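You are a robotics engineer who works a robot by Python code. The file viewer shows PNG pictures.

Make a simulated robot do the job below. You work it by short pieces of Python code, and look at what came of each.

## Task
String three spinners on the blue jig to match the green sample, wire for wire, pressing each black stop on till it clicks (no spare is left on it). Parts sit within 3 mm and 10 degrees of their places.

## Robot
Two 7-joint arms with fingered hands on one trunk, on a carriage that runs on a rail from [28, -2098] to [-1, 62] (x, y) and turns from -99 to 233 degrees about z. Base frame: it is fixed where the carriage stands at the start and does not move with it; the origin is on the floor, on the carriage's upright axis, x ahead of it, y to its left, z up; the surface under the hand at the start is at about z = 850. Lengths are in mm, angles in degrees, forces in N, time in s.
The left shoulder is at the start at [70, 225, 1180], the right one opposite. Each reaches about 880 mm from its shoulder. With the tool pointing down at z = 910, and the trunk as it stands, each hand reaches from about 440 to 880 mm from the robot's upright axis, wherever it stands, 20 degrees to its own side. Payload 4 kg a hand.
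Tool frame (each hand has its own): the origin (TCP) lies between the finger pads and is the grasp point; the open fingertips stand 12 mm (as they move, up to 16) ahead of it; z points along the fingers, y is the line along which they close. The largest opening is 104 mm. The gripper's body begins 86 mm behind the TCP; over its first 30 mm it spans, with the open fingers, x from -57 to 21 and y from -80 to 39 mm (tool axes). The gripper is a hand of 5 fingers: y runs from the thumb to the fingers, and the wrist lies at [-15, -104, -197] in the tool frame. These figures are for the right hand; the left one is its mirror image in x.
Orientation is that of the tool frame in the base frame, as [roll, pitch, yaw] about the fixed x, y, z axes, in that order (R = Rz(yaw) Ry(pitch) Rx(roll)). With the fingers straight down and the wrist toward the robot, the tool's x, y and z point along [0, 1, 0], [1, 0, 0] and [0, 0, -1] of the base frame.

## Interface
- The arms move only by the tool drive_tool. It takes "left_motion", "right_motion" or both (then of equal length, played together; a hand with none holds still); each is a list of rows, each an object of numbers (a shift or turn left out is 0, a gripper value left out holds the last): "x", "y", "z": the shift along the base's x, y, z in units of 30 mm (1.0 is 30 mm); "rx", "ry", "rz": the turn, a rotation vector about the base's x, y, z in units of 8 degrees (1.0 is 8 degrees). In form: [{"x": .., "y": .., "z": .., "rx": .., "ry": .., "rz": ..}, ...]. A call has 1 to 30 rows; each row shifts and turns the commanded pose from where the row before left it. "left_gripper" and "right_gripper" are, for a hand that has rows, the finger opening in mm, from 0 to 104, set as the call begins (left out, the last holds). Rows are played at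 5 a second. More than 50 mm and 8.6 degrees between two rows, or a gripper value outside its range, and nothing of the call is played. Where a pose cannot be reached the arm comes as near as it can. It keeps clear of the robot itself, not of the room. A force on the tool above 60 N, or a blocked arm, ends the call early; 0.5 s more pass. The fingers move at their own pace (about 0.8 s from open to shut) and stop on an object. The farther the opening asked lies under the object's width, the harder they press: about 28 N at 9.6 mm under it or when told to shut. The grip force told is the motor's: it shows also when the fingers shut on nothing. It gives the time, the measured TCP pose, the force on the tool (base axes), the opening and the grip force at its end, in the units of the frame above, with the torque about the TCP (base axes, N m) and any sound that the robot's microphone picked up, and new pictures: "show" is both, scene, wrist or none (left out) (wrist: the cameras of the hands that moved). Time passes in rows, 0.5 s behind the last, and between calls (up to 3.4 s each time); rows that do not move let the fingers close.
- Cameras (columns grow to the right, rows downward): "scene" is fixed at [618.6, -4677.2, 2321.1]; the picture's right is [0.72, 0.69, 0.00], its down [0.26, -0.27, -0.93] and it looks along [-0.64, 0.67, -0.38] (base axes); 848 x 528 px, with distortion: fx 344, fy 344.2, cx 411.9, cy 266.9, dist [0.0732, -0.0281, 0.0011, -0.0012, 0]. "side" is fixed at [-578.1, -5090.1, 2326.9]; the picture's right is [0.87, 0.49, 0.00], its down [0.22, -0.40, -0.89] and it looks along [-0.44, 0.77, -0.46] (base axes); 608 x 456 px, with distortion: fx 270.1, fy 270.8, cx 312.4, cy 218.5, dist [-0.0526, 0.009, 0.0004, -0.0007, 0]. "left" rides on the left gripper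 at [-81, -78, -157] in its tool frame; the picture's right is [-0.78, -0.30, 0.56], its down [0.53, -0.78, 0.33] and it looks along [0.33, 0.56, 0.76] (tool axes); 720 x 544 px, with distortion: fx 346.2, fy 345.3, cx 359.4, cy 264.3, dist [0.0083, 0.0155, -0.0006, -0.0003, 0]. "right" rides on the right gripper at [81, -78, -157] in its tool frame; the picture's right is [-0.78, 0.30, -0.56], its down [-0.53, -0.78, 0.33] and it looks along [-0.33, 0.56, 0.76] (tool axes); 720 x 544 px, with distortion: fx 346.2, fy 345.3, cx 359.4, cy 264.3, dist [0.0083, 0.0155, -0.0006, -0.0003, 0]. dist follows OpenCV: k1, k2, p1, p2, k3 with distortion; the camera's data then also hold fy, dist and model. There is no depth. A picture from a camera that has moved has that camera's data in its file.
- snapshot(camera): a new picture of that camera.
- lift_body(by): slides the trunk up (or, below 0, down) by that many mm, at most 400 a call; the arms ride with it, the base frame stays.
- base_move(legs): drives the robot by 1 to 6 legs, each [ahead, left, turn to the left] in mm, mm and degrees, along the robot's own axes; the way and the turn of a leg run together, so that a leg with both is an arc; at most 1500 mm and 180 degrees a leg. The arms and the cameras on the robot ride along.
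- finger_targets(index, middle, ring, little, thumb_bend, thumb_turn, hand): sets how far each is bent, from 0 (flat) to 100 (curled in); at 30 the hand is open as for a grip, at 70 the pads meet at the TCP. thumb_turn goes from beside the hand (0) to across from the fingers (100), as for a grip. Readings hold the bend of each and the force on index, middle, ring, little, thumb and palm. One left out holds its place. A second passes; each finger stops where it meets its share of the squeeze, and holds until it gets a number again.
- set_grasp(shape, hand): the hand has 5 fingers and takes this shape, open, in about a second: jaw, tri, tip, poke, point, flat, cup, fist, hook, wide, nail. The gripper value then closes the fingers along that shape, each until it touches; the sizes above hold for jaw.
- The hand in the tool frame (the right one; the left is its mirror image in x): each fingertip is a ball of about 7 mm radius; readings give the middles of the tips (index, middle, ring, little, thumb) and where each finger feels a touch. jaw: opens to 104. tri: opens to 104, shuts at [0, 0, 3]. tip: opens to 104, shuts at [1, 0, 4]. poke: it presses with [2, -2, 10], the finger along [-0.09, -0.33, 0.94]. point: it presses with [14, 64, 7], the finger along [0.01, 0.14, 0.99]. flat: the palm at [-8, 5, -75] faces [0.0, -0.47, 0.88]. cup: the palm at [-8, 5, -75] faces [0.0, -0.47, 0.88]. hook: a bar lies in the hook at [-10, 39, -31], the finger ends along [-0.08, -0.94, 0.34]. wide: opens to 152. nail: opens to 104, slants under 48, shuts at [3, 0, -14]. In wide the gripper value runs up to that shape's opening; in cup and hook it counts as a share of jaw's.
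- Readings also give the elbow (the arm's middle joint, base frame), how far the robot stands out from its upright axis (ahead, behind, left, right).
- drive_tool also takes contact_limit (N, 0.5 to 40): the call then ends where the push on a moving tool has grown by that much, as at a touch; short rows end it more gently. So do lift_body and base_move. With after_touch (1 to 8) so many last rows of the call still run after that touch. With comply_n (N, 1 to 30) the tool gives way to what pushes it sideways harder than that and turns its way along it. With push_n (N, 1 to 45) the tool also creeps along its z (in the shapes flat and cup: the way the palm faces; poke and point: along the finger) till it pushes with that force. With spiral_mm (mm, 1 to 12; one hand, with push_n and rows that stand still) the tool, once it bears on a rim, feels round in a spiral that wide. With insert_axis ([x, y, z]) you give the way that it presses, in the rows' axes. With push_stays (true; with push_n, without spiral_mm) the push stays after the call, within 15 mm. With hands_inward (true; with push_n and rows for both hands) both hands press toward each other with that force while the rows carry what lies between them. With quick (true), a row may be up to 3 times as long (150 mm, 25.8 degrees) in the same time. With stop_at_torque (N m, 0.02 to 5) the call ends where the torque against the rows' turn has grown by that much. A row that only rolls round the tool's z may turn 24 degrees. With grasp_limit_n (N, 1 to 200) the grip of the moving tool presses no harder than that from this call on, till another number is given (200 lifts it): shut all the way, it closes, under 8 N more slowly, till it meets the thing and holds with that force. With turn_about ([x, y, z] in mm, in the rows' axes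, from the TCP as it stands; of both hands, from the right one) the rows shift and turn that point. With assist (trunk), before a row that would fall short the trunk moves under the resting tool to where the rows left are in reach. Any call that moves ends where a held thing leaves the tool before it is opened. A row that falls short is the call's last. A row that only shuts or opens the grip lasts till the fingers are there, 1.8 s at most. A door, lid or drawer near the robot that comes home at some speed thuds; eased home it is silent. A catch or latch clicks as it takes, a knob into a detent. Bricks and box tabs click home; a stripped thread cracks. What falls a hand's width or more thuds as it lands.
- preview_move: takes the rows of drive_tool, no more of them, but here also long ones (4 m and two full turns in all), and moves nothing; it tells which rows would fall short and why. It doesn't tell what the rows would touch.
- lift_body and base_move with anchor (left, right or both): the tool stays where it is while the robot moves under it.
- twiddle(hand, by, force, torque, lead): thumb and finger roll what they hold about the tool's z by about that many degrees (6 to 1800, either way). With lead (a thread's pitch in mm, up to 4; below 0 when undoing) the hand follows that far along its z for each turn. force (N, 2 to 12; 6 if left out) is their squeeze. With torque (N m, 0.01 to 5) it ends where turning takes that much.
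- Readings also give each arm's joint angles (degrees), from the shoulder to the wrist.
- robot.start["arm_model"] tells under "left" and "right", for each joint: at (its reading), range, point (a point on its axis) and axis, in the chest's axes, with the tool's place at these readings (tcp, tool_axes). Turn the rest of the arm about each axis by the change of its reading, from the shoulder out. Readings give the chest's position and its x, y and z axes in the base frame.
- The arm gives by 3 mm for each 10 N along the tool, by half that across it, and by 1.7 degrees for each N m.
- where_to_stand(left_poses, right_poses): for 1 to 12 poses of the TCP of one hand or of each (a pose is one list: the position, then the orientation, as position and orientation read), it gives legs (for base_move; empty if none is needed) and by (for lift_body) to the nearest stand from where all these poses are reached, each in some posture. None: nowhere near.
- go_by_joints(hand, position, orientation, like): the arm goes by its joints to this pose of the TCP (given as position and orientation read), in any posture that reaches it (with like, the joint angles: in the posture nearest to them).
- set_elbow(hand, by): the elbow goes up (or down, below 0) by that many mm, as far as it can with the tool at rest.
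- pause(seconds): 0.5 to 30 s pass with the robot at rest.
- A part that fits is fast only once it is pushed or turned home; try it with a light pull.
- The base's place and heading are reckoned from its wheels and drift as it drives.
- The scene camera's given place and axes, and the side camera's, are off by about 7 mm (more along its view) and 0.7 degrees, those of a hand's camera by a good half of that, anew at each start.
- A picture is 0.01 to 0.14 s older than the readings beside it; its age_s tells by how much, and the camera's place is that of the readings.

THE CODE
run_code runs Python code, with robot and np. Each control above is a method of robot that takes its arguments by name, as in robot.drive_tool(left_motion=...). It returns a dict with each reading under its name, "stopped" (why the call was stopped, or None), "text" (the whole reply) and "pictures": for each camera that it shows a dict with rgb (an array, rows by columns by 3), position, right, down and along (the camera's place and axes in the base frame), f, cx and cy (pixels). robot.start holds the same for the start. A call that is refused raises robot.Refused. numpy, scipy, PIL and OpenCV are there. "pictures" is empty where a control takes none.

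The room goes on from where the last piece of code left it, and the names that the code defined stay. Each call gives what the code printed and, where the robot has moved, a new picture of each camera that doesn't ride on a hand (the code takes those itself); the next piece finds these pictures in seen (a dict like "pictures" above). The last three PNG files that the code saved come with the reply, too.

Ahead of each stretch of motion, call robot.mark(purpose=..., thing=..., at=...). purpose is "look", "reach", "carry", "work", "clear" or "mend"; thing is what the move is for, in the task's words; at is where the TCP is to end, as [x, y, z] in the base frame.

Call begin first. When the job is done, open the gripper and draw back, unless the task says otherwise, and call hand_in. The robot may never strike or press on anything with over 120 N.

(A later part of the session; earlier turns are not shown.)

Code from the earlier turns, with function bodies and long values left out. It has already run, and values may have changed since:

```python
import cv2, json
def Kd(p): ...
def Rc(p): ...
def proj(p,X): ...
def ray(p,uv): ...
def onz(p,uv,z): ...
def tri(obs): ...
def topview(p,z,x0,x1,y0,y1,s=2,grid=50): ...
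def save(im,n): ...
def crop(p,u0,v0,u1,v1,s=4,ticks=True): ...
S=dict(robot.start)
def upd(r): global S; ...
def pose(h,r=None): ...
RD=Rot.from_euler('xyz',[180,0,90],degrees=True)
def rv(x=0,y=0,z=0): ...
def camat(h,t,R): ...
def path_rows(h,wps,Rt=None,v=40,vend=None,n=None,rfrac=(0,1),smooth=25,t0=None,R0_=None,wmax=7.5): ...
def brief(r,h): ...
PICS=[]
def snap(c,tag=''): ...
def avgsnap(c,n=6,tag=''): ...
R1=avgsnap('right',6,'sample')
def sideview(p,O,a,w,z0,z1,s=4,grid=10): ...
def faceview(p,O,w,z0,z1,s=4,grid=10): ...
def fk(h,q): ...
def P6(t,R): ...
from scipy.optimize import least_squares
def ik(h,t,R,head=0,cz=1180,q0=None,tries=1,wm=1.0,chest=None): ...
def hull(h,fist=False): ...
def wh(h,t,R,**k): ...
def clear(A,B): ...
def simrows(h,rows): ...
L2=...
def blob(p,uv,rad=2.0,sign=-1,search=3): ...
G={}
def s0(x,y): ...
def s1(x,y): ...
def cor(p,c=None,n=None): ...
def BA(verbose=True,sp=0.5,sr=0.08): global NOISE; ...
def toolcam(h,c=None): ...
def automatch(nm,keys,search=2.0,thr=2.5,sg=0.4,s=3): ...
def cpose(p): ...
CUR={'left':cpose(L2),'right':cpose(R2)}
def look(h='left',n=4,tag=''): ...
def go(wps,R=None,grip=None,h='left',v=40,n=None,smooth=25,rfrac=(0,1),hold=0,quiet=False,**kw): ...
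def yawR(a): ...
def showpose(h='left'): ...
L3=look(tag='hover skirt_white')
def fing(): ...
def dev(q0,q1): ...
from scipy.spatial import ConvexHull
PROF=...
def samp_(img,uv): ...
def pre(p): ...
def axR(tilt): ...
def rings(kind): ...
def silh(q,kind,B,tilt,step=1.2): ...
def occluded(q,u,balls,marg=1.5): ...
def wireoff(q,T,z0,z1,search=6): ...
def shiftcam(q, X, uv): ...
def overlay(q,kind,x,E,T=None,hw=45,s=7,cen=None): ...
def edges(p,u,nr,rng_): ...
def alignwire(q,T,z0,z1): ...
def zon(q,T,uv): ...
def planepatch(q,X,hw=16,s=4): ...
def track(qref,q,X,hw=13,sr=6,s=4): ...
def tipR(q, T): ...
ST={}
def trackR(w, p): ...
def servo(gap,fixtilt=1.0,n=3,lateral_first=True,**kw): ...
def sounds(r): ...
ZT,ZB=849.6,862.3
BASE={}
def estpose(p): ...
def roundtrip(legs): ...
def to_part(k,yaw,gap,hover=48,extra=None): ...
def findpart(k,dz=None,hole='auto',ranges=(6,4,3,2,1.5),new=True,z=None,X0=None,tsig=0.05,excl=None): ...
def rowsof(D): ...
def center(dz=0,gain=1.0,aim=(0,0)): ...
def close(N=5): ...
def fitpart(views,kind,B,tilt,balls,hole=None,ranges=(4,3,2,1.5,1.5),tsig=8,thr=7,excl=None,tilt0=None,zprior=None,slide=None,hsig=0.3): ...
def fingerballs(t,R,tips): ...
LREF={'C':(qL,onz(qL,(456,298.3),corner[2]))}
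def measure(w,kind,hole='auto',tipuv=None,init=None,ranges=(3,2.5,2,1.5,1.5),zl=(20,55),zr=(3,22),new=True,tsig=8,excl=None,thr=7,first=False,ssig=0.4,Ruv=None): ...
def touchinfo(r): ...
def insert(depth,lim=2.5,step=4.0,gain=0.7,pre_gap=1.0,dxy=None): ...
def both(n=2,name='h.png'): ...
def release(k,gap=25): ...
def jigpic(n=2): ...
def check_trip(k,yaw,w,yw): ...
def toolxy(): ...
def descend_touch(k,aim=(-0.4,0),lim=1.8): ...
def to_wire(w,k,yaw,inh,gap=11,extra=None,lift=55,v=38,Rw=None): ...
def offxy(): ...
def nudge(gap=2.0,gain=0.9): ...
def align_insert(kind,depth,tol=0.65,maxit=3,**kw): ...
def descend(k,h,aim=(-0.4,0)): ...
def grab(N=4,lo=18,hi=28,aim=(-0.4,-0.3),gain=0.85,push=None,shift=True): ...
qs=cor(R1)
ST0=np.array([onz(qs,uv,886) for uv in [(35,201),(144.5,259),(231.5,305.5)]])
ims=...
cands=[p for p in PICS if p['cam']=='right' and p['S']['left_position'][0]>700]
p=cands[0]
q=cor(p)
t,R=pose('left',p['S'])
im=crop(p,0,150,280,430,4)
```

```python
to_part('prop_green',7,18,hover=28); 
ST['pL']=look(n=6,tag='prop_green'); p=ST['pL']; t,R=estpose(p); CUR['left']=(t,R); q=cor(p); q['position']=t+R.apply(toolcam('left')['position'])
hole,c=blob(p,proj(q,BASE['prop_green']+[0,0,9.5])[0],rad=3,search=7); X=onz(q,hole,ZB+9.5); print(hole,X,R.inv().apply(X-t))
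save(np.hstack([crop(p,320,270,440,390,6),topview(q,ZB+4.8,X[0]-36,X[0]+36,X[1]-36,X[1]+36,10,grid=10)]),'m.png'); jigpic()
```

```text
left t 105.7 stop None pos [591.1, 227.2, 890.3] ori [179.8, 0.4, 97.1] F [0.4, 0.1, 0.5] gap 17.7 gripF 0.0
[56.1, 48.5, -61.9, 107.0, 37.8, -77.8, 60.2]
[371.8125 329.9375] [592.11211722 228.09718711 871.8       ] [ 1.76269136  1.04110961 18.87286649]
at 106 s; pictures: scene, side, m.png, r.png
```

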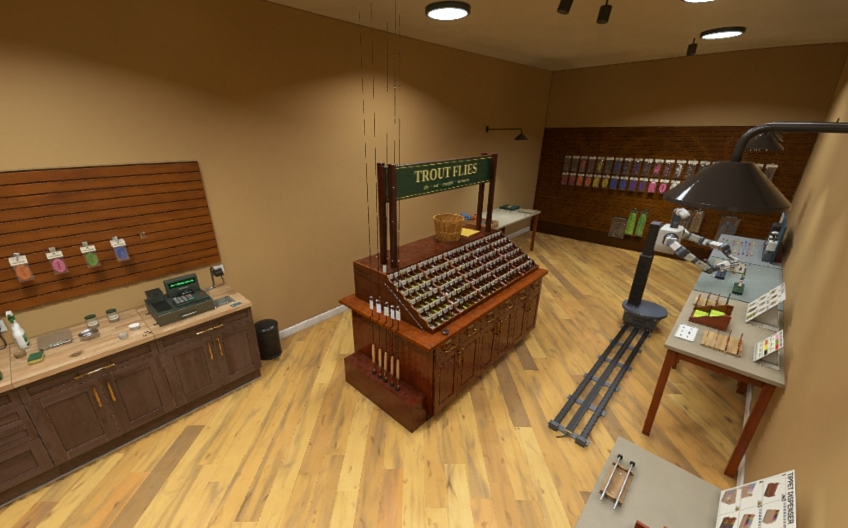

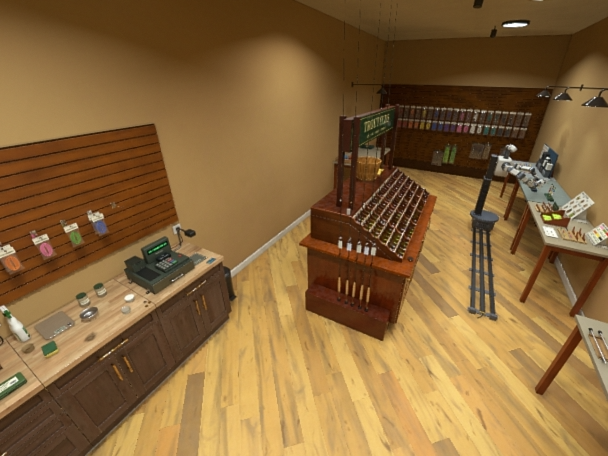

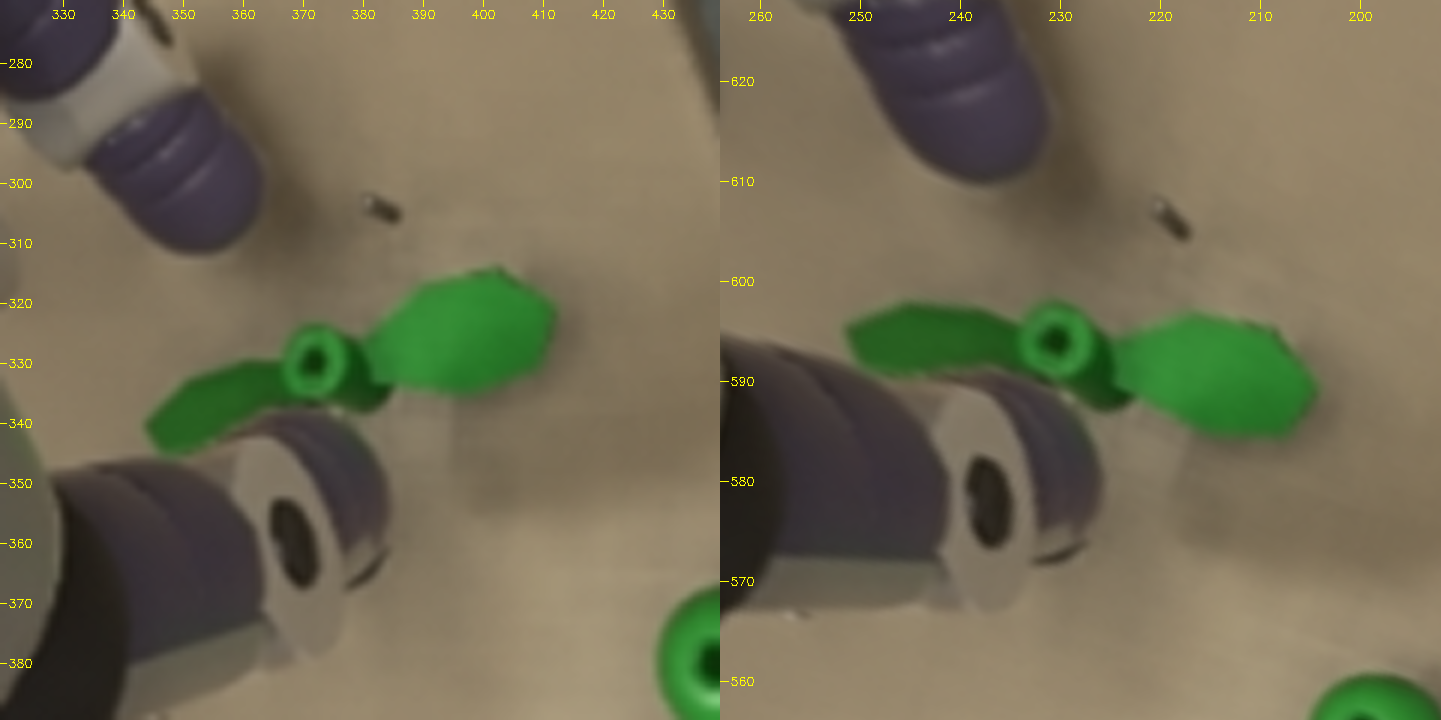

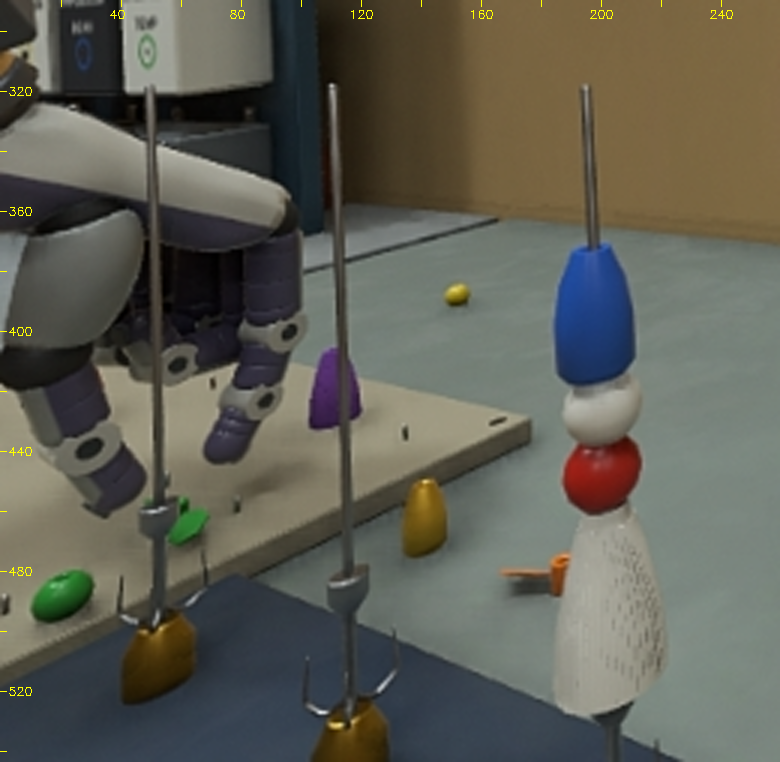

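```python
PSH=np.array([1.5,11.5,5.4,19.5,4.8,24.0,30.,4.75,3.6,9.5])  # root w, s1,w1,s2,w2,tip,pitch,zc,hub r,hub h
def proppieces(sh):
    w0,s1,w1,s2,w2,s3,pit,zc,hr,hh=sh; a=np.linspace(0,2*np.pi,32,endpoint=False)
    hub=np.array([[hr*np.cos(t),hr*np.sin(t),h] for h in(0,hh) for t in a])
    poly=[(3,w0),(s1,w1),(s2,w2),(s3,0),(s2,-w2),(s1,-w1),(3,-w0)]; c,s=np.cos(np.radians(pit)),np.sin(np.radians(pit))
    b=np.array([[x,w*c-e*s,zc+w*s+e*c] for x,w in poly for e in(-.4,.4)])
    return [hub,b,b*[-1,-1,1]]
def propR(x): return axR(x[3:5])*rv(z=x[5])
def propsil(q,x,sh,step=1.0):
    pcs=proppieces(sh); R=propR(x); uvs=[proj(q,R.apply(P)+x[:3]) for P in pcs]; hs=[ConvexHull(u) for u in uvs]; out=[]
    for k,(uv,h) in enumerate(zip(uvs,hs)):
        iv=h.vertices; cen=uv.mean(0)
        for a,b in zip(iv,np.roll(iv,-1)):
            L=np.linalg.norm(uv[b]-uv[a]); n=max(1,int(round(L/step)))
            if L<0.4: continue
            tg=(uv[b]-uv[a])/L; nr=np.array([tg[1],-tg[0]]); nr*=np.sign((uv[a]-cen)@nr)
            for f in (np.arange(n)+.5)/n:
                u=uv[a]+f*(uv[b]-uv[a])
                if all((hs[j].equations[:,:2]@u+hs[j].equations[:,2]).max()>1.2 for j in range(3) if j!=k): out.append((k,a,b,f,u,nr))
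    return out
def proppts(sil,x,sh):
    pcs=proppieces(sh); P=np.array([pcs[k][a]*(1-f)+pcs[k][b]*f for k,a,b,f,_,_ in sil]); return propR(x).apply(P)+x[:3]
def fitprop(views,x6,balls,hole=None,ranges=(4,3,2,1.5,1.5),tsig=8,zprior=None,slide=None,shape=False,thr=7,hsig=0.2,excl=None):
    nv=len(views); x=np.r_[x6,np.zeros(nv),0.,PSH]; sv,ssig=slide if slide is not None else (np.zeros(3),1.0); ns=7+nv
    def V(vi,x):
        q=views[vi]; pre(q)
        if vi==0 and slide is not None: q=dict(q); q['position']=q['position']+x[ns-1]*sv
        return q
    for rg in ranges:
        E=[]
        for vi in range(nv):
            q=V(vi,x); sil=propsil(q,x,x[ns:]); u=np.array([s[4] for s in sil]); nr=np.array([s[5] for s in sil])
            off,st=edges(q,u+x[6+vi]*nr,nr,rg); ok=st>thr
            if balls is not None: ok&=~occluded(q,u,balls)
            if excl: ok&=~excl(vi,u,q)
            E.append(([s for s,o in zip(sil,ok) if o],(u+(off+x[6+vi])[:,None]*nr)[ok],nr[ok],np.minimum(1,st[ok]/20)))
        def res(y):
            x=y if shape else np.r_[y,PSH]; o=[]
            for vi,(sil,e,nr,w) in enumerate(E):
                if len(sil): o.append((((proj(V(vi,x),proppts(sil,x,x[ns:]))-e)*nr).sum(1)+x[6+vi])*w/0.5)
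            if hole is not None: o.append((proj(V(0,x),x[:3]+propR(x).apply([0,0,x[-1]]))[0]-hole)/hsig)
            o.append(x[3:5]/tsig); o.append(x[6:6+nv]/0.12); o.append([x[ns-1]/ssig])
            if zprior is not None: o.append([(x[2]-zprior)/0.02])
            if shape: o.append((x[ns:]-PSH)/np.array([1,2,1,2,1,1,8,.5,.4,.3]))
            return np.concatenate(o)
        s=least_squares(res,x if shape else x[:ns],loss='soft_l1'); x=s.x if shape else np.r_[s.x,PSH]
    return x,np.sqrt(np.diag(np.linalg.pinv(s.jac.T@s.jac))),E
def overlayprop(q,x,E,T=None,hw=52,s=6):
    c=proj(q,x[:3]+[0,0,4])[0]; u0=int(np.clip(c[0]-hw,0,720-2*hw)); v0=int(np.clip(c[1]-hw,0,544-2*hw)); im=crop(q,u0,v0,u0+2*hw,v0+2*hw,s)
    f=lambda a:tuple((((np.array(a)-[u0,v0]+.5)*s-.5)*8).round().astype(int))
    for e in propsil(q,x,x[-10:],2.5): cv2.circle(im,f(e[4]),8,(0,255,255),-1,cv2.LINE_AA,3)
    for a in E[1]: cv2.circle(im,f(a),6,(255,0,255),-1,cv2.LINE_AA,3)
    for h in (0,x[-1]): cv2.circle(im,f(proj(q,x[:3]+propR(x).apply([0,0,h]))[0]),16,(255,255,0),1,cv2.LINE_AA,3)
    if T is not None:
        for dz in (0,-10,-20,-30): cv2.circle(im,f(proj(q,T+[0,0,dz])[0]),12,(0,255,0),-1,cv2.LINE_AA,3)
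    return im
balls=fingerballs(t,R,S['left_fingertips']); ims=[]
for sg in (1,-1):
    PSH[6]=30*sg
    x,sd,E=fitprop([q],np.r_[X[:2],ZB,0,0,83],balls,hole,tsig=0.05,zprior=ZB,shape=True); print(x.round(2)); ims.append(overlayprop(q,x,E[0])); ST['try%d'%sg]=x
save(np.hstack(ims),'m.png')
```

```text
[ 5.9227e+02  2.2838e+02  8.6230e+02 -0.0000e+00 -0.0000e+00  8.3780e+01
  4.0000e-02 -0.0000e+00  1.9300e+00  1.2190e+01  5.5800e+00  1.9940e+01
  5.2100e+00  2.4070e+01  2.9610e+01  4.0600e+00  3.8500e+00  9.1300e+00]
[ 5.9226e+02  2.2834e+02  8.6230e+02 -0.0000e+00 -0.0000e+00  8.3780e+01
  4.0000e-02 -0.0000e+00  1.9400e+00  1.2180e+01  5.5700e+00  1.9920e+01
  5.2100e+00  2.4060e+01  2.9350e+01  4.0800e+00  3.8100e+00  9.2100e+00]
at 106 s; pictures: m.png
```

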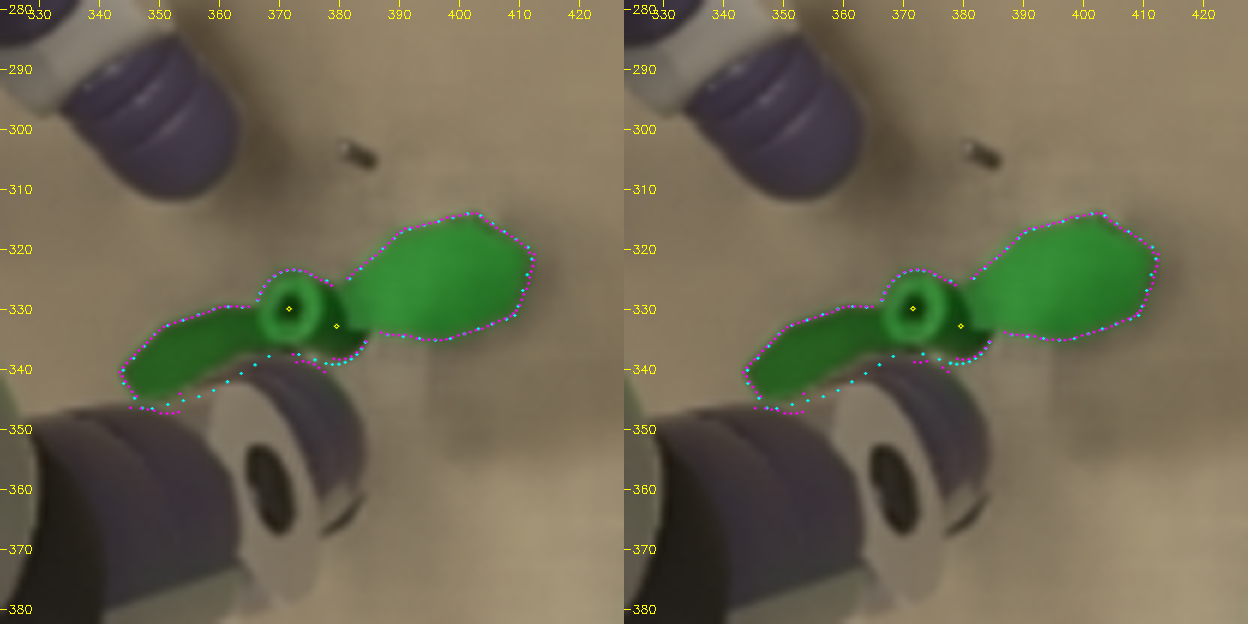

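```python
PSH=np.array([1.9,12.1,5.5,19.9,5.1,24.0,29.6,4.3,3.7,9.1]); PROF['prop']=[(0,3.7),(9.1,3.7)]
PAZ={'prop_green':83.8,'prop_orange':110.,'prop_silver':102.}
def findprop(k,z=None,new=True,search=7):
    if new: ST['pL']=look(tag='find '+k)
    p=ST['pL']; t,R=estpose(p)
    if z is not None: t[2]=z
    q=cor(p); q['position']=t+R.apply(toolcam('left')['position']); B=BASE[k].copy()
    hole,c=blob(p,proj(q,B+[0,0,9.1])[0],rad=3,search=search); B[:2]=onz(q,hole,B[2]+9.1)[:2]
    x,sd,E=fitprop([q],np.r_[B,0,0,PAZ[k]],fingerballs(t,R,S['left_fingertips']),hole,tsig=0.05,zprior=B[2],ranges=(3,2,1.5))
    CUR['left']=(t,R); ST.update(fx=x,fq=q,k=k); PAZ[k]=x[5]
    print(k,'at',x[:3].round(2),'az',x[5].round(1),'tool',R.inv().apply(x[:3]-t).round(2),'tcp',t.round(1),'rot',np.degrees((R*RD.inv()).as_rotvec()).round(1))
    save(overlayprop(q,x,E[0],s=7),'m.png'); return x
x=findprop('prop_green',new=False)
descend_touch('prop_green',aim=(-0.5,-0.3)); x=findprop('prop_green',z=ZB+12)
```

```text
prop_green at [592.2  228.28 862.3 ] az 83.8 tool [ 1.99  1.12 28.37] tcp [591.2 226.3 890.7] rot [-0.3 -0.2  6.9]
([], "stopped in row 9 (left hand): the force on the tool changed by as much as was asked; the commanded pose now lies on the row's line, as far along as the tool got") [593.6, 229.0, 874.7] [[-3.5, 18.2, 12.9], None, None, None, None]
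tips [-0.3, 16.3, 3.5] [-0.3, -17.6, 2.6] fF [0.4, 0.1, 0.0, 0.0, 0.1, 0.0] gap 17.8 gripF 0.1 F [0.5, -0.6, 0.4]
prop_green at [591.89 227.36 862.3 ] az 83.2 tool [-1.53 -1.21 12.01] tcp [592.9 229.1 874.3] rot [-0.3 -0.1  7. ]
at 108 s; pictures: scene, side, m.png
```

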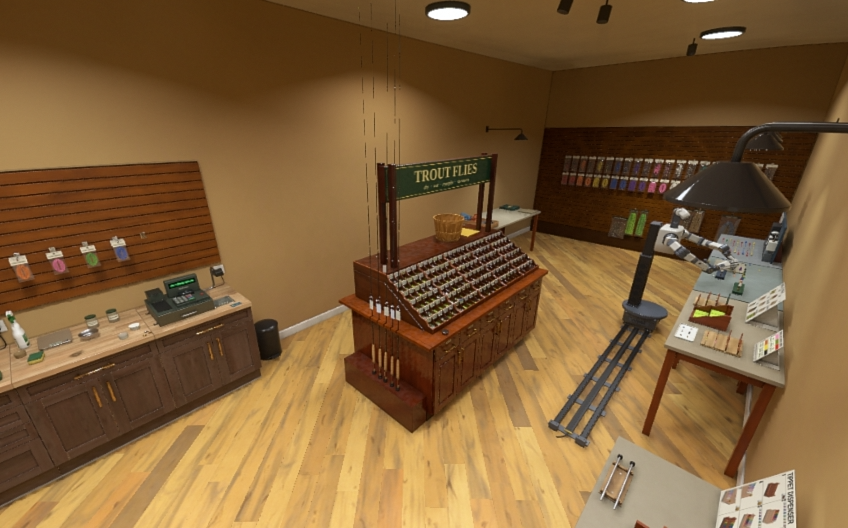

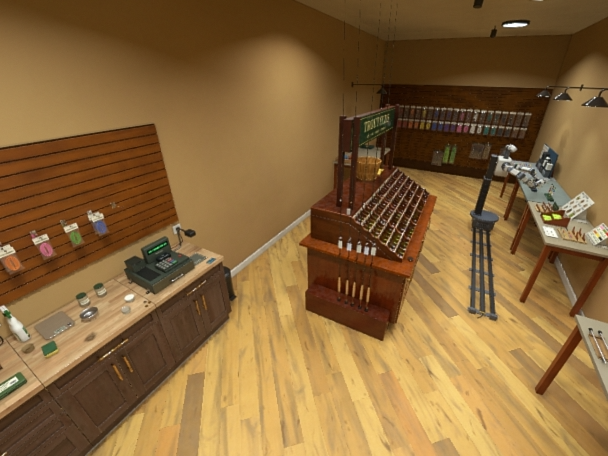

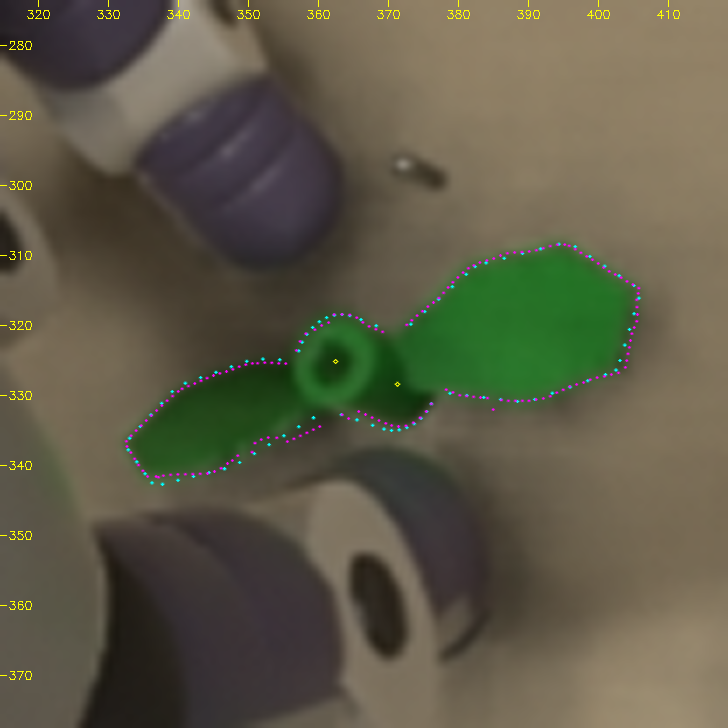

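```python
ok=grab(3,lo=14,hi=22,aim=(-0.7,-0.5))
p=ST['pheld']; save(np.hstack([crop(ST['pL'],320,280,420,370,6),crop(p,320,280,420,370,6)]),'g.png')
```

```text
tips [-1.5, 7.3, 5.0] [-0.4, -11.1, 2.5] fF [4.6, 0.0, 0.1, 0.1, 3.6, 0.0] gap 0.0 gripF 2.8 F [0.4, -0.9, 2.0]
touch [[-1.5, 3.6, 6.9], None, None, None, [-1.4, -4.7, 3.9]] t 109.5
span 18.4 mid -1.9 ok True
at 110 s; pictures: scene, side, g.png
```

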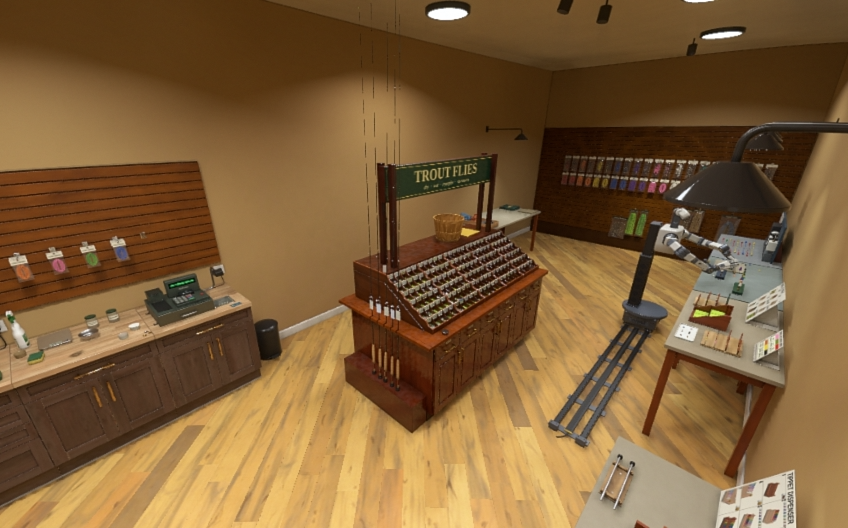

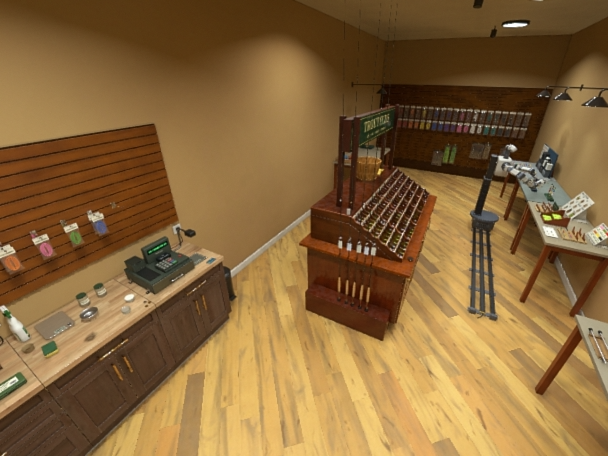

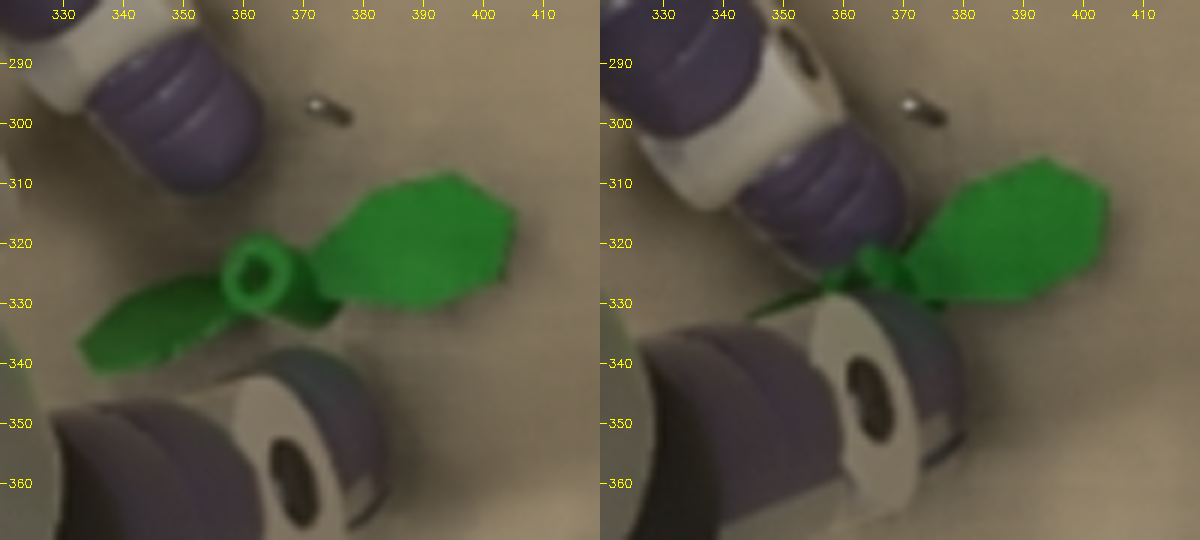

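```python
robot.mark(purpose='carry',thing='green blade',at=[541,-92,1030])
r=upd(robot.drive_tool(left_motion=rowsof([[0,0,4],[0,0,8],[0,0,8]]))); brief(r,'left'); fing(); print(r.get('left_touch'))
p2=look('left',3); CUR['left']=estpose(p2); save(np.hstack([crop(p,320,280,420,370,6),crop(p2,320,280,420,370,6)]),'g.png')
t,R=CUR['left']; q=cor(p2); q['position']=t+R.apply(toolcam('left')['position'])
x,sd,E=fitprop([q],np.r_[t+R.apply([-1.3,-1,12.3]),0,0,87],fingerballs(t,R,S['left_fingertips']),None,tsig=5,zprior=t[2]-12.3,ranges=(3,2,1.5)); print(R.inv().apply(x[:3]-t).round(1),x[3:6].round(1),sd[:6].round(1)); save(overlayprop(q,x,E[0],s=7),'m.png')
```

```text
left t 110.5 stop None pos [593.1, 227.4, 894.5] ori [179.7, 0.4, 97.1] F [0.4, -0.3, 0.9] gap 0.0 gripF 3.5
tips [-1.5, 7.3, 5.0] [-0.4, -11.1, 2.5] fF [3.5, 0.0, 0.0, 0.1, 3.4, 0.0] gap 0.0 gripF 3.5 F [0.4, -0.3, 0.9]
[[-0.7, 1.6, 4.0], None, None, None, [-1.2, -5.7, 4.1]]
[-0.6 -1.9 12.3] [ 0.3 -1.2 89.4] [0.1 0.2 0.  2.3 0.9 0.3]
at 111 s; pictures: scene, side, g.png, m.png
```

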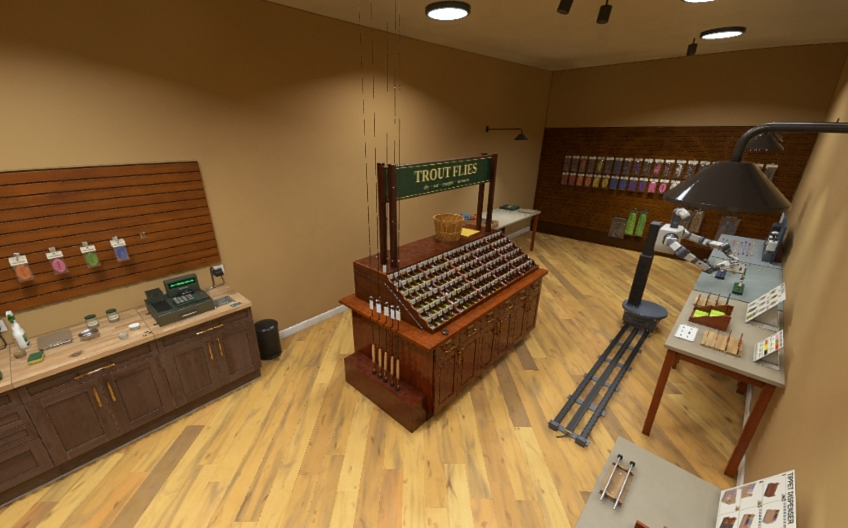

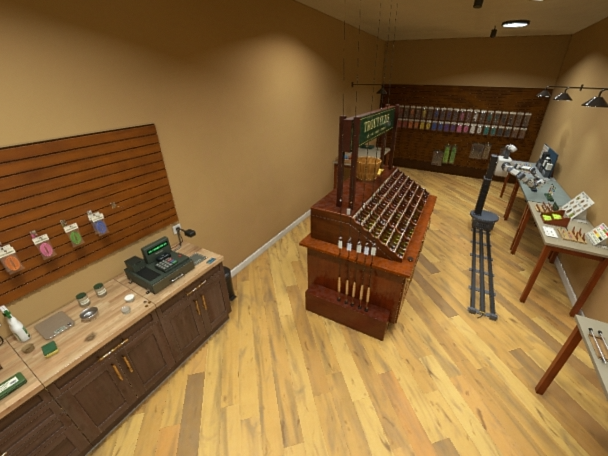

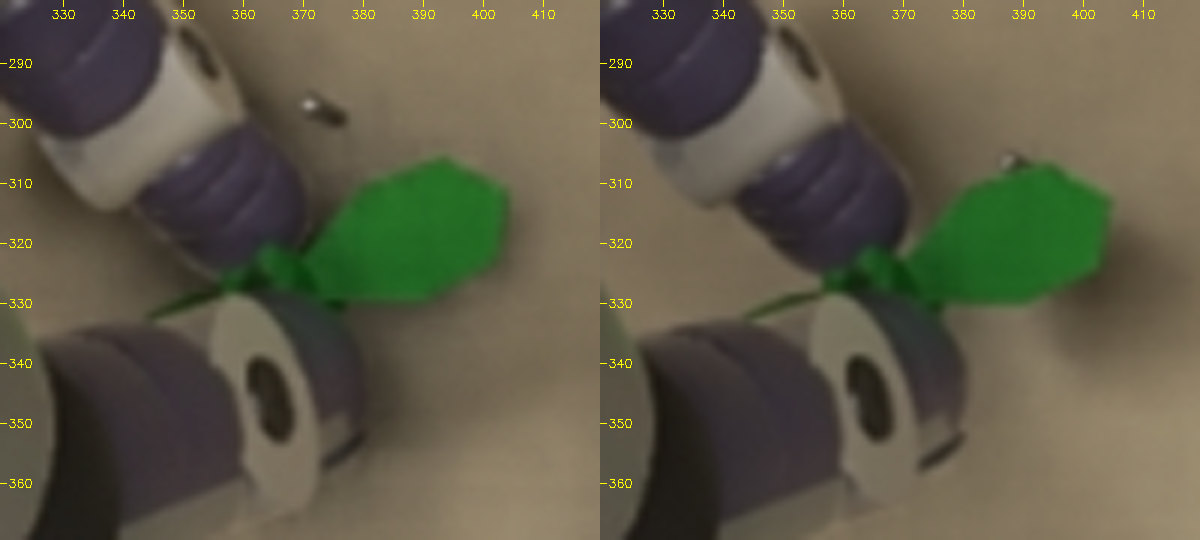

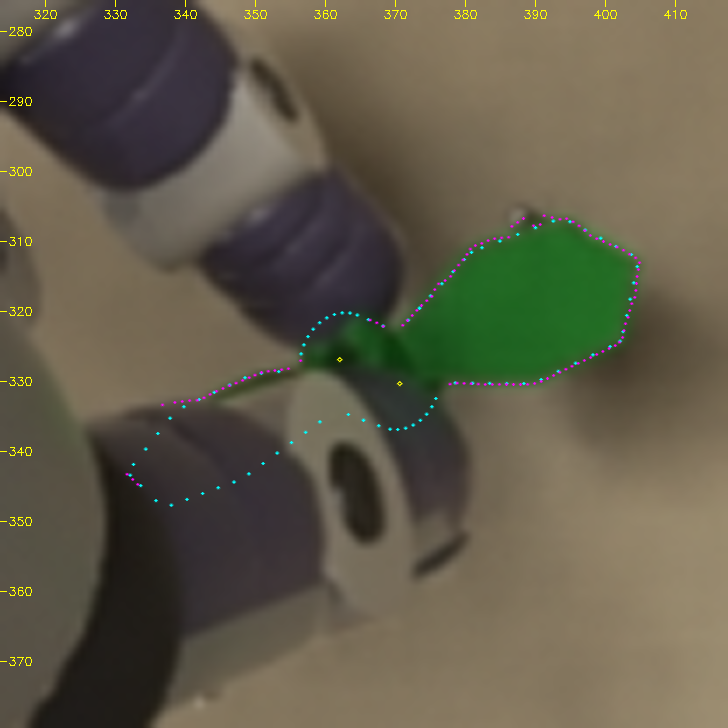

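```python
def getviews(w,zl,zr,new,tipuv=None,ssig=0.4,useref=True):
    T=G['tip'+w]
    if new: ST['pL']=look(tag='m'+w); ST['pR']=look('right',tag='m'+w)
    pL,pR=ST['pL'],ST['pR']; pre(pL); pre(pR)
    qR,d=trackR(w,pR); c0=0
    if zr: c0=wireoff(qR,T,T[2]-zr[0],T[2]-zr[1],3)[0]; qR=alignwire(qR,T,T[2]-zr[0],T[2]-zr[1])
    q=cor(pL); t_,R_=estpose(pL); q['position']=t_+R_.apply(toolcam('left')['position']); sc=0
    if tipuv is not None: qL=shiftcam(q,T,tipuv)
    elif w in LREF and useref: qL,sc=track(LREF[w][0],q,LREF[w][1])
    else: qL=q; ssig=1.5
    c1=0
    if zl: c1=wireoff(qL,T,T[2]-zl[0],T[2]-zl[1],5)[0]; qL=alignwire(qL,T,T[2]-zl[0],T[2]-zl[1])
    print('Rshift',d.round(2),round(c0,2),'L',round(float(sc),2),round(c1,2),'camshift',(qL['position']-q['position']).round(1))
    sv=T-qL['position']; sv[2]=0; sv/=np.linalg.norm(sv)
    return qL,qR,(sv,ssig)
def measureprop(w,zl=(12,28),zr=(3,22),new=True,ranges=(3,2,1.5,1.5),dB=None,**kw):
    T=G['tip'+w]; qL,qR,slide=getviews(w,zl,zr,new,**kw)
    Rl=cpose(ST['pL'])[1]; tl=qL['position']-Rl.apply(toolcam('left')['position'])
    Bt,At=ST['inhand']; a=Rl.apply(At); B=tl+Rl.apply(Bt); d=Rl.apply(ST['bladedir']); x6=np.r_[B,np.degrees(a[:2]),np.degrees(np.arctan2(d[1],d[0]))]
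    if dB is not None: x6[:3]+=dB
    for it in range(2):
        x,sd,E=fitprop([qL,qR],x6,fingerballs(x6[:3]-Rl.apply(Bt),Rl,S['left_fingertips']),None,ranges=ranges if it==0 else (1.5,1.5),slide=slide); x6=x[:6]
    qL=dict(qL); qL['position']=qL['position']+x[8]*slide[0]; tl=tl+x[8]*slide[0]
    ST.update(qL=qL,qR=qR,x=x,tl=tl,Rl=Rl,w=w,kind='prop',bladedir=Rl.inv().apply(propR(x).apply([1,0,0])),inhand=(Rl.inv().apply(x[:3]-tl),Rl.inv().apply(axR(x[3:5]).apply([0,0,1])))); CUR['left']=(tl,Rl)
    print('off',(x[:3]-T).round(2),'tilt,az',x[3:6].round(1),'sd',sd[:6].round(2),'dil,slide',x[6:9].round(2),'inhand',ST['inhand'][0].round(1))
    save(np.hstack([overlayprop(qL,x,E[0],T),overlayprop(qR,x,E[1],T)]),'m.png'); return x
bd=R.inv().apply(propR(x).apply([1,0,0]))
if to_wire('C','prop_green',43,[-0.6,-1.9,12.3],lift=110,v=32):
    ST['bladedir']=bd; x=measureprop('C',ranges=(5,4,3,2,1.5)); save(ST['pL']['rgb'],'l.png')
```

```text
left t 114.6 stop None pos [544.0, -90.0, 1060.3] ori [-179.9, -0.4, 133.1] F [0.3, 1.2, -0.5] gap 0.4 gripF 3.2
{'left_touch': [[-0.9, 2.4, 4.0], None, None, None, [-1.0, -5.6, 2.9]]}
[107.7, -7.5, -97.4, 75.5, 78.6, -106.1, 120.8]
tips [-1.5, 7.3, 5.0] [-0.8, -9.6, 2.8] fF [3.7, 0.0, 0.0, 0.0, 3.8, 0.1] gap 0.4 gripF 3.2 F [0.3, 1.2, -0.5]
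Rshift [-0.19  0.09] -0.14 L 0.54 5.33 camshift [ 0.2  2.1 -0.2]
off [ 2.74  0.95 12.29] tilt,az [  3.    1.  125.9] sd [0.08 0.19 0.03 0.39 0.28 0.26] dil,slide [-0.08  0.77 -2.3 ] inhand [-1.8 -2.1 12. ]
at 115 s; pictures: scene, side, m.png, l.png
```

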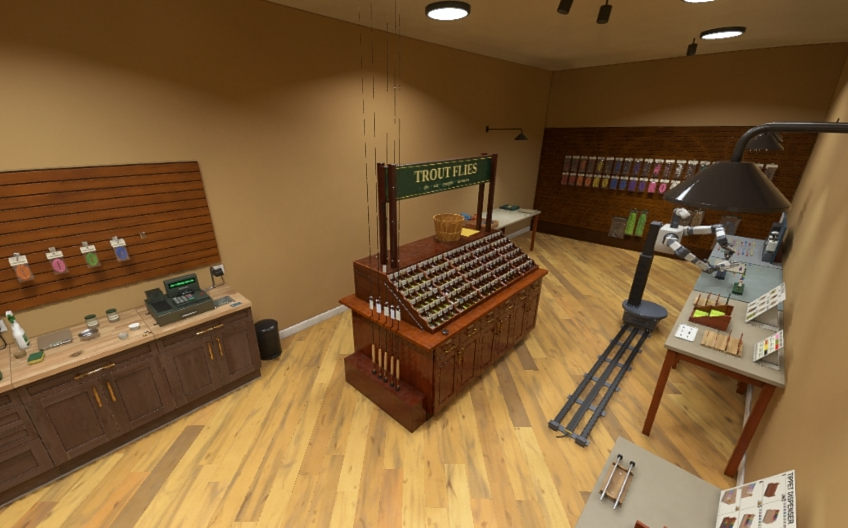

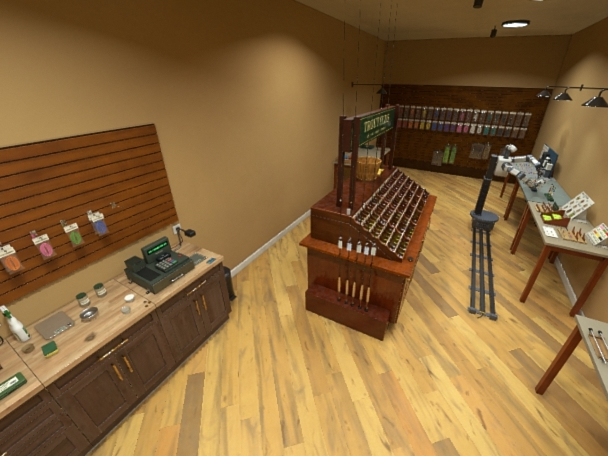

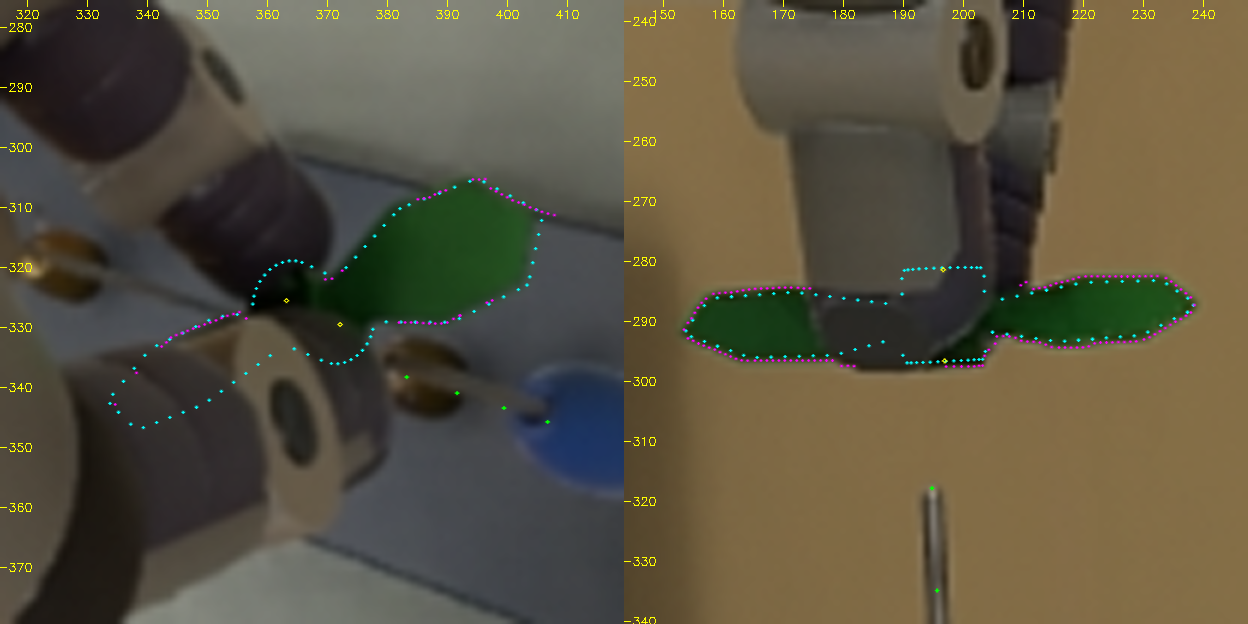

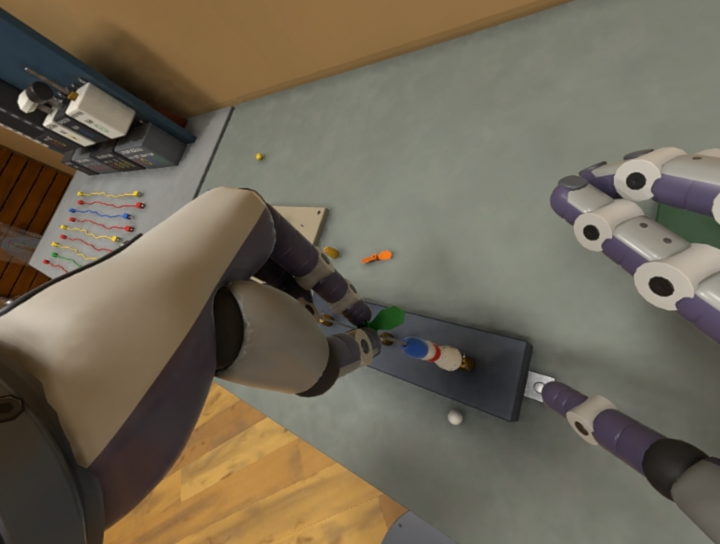

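```python
ST['pL']=look('left',10); pl=ST['pL']
q=dict(pl); q['rgb']=np.clip((pl['rgb'].astype(float)/255)**0.75*330,0,255).astype(np.uint8)
save(crop(q,368,320,438,365,18),'l.png')
print(zon(ST['qR'],G['tipC'],(197.3,372)))
```

```text
(np.float64(1004.3480392535531), np.float64(0.09684374438790891))
at 115 s; pictures: l.png
```

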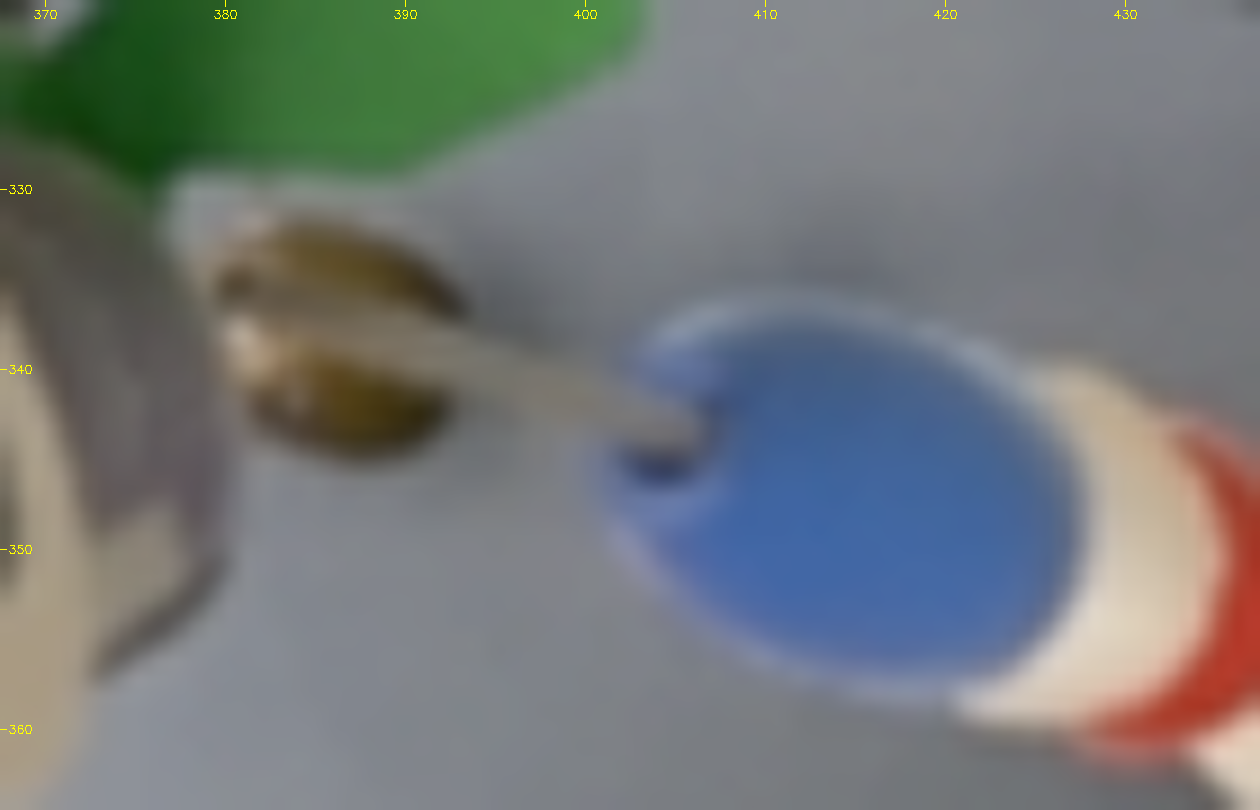

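```python
PSH[6]=32.5
ST['inhand']=(np.array([-0.6,-1.9,12.3]),np.array([0,0,-1.]))
x=measureprop('C',new=False,tipuv=(381,335.9),zl=None,ssig=0.6,ranges=(4,3,2,1.5))
print(proj(ST['qL'],[G['tipC'],G['tipC']-[0,0,15],np.r_[G['tipC'][:2],1003.7]]))
```

```text
Rshift [-0.19  0.09] -0.14 L 0.0 0 camshift [-0.7 -1.7 -1.1]
off [ 1.62 -0.65 12.31] tilt,az [  3.    0.9 125.9] sd [0.07 0.16 0.03 0.4  0.29 0.24] dil,slide [ 0.14  0.4  -0.29] inhand [-1.6 -2.2 11.1]
[[380.59527619 335.7684453 ]
 [393.07272034 339.82495995]
 [405.89331757 343.99477692]]
at 115 s; pictures: m.png
```

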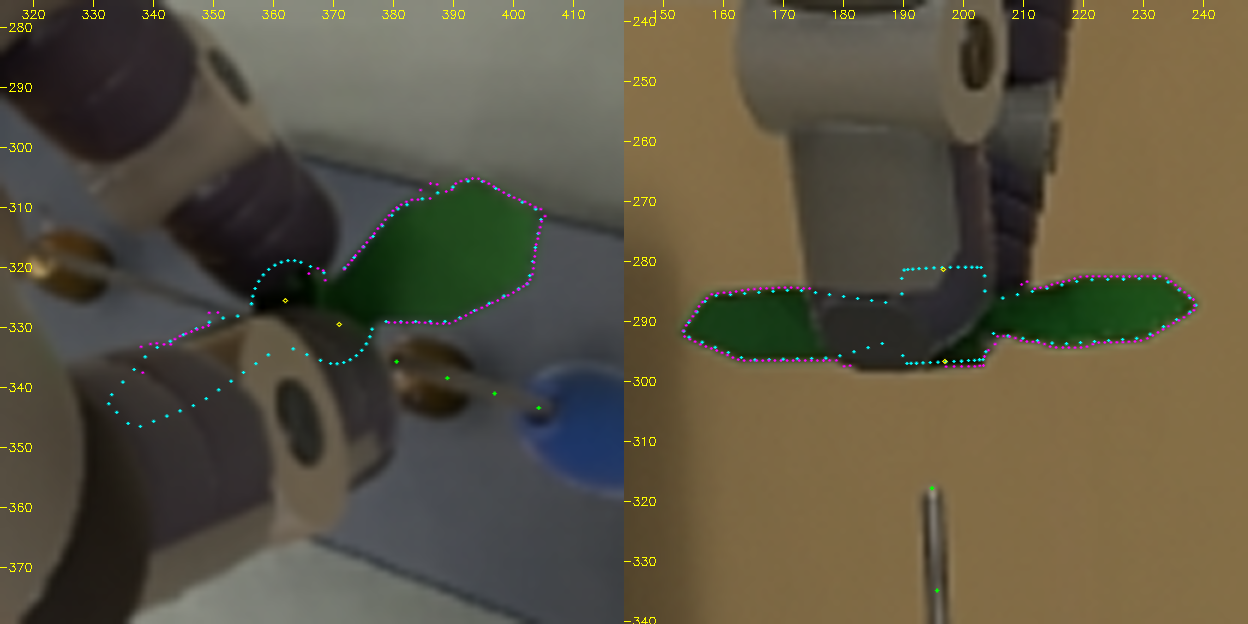

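```python
LREF_C=LREF['C']; LREF['C']=(ST['qL'],np.r_[G['tipC'][:2],995.])
_track=track
def track(qref,q,X,hw=None,sr=6,s=4): return _track(qref,q,X,hw=hw or (8 if X[2]>940 else 13),sr=sr,s=s)
r=servo(2.5,fixtilt=0); x=measureprop('C',zl=None,ssig=0.3)
pl=ST['pL']; q=dict(pl); q['rgb']=np.clip((pl['rgb'].astype(float)/255)**0.75*330,0,255).astype(np.uint8); im=crop(q,362,318,422,358,18)
for dz in (0,10,15,20,25,32): u=proj(ST['qL'],G['tipC']-[0,0,dz])[0]; cv2.circle(im,(int((u[0]-362+.5)*18),int((u[1]-318+.5)*18)),3,(0,255,0),-1)
save(im,'l.png')
```

```text
left t 115.6 stop None pos [539.7, -88.1, 1050.4] ori [180.0, -0.4, 133.1] F [0.1, 0.2, 0.7] gap 0.4 gripF 2.8
{'left_touch': [[-0.8, 2.1, 3.9], None, None, None, [-1.3, -4.6, 2.9]]}
Rshift [-0.19  0.  ] -0.0 L 0.92 0 camshift [-0.2 -2.6 -1.4]
off [-1.03 -0.2   2.15] tilt,az [  3.1   1.1 126.5] sd [0.08 0.18 0.03 0.42 0.31 0.24] dil,slide [0.27 0.38 0.27] inhand [-1.8 -2.4 11. ]
at 116 s; pictures: scene, side, m.png, l.png
```

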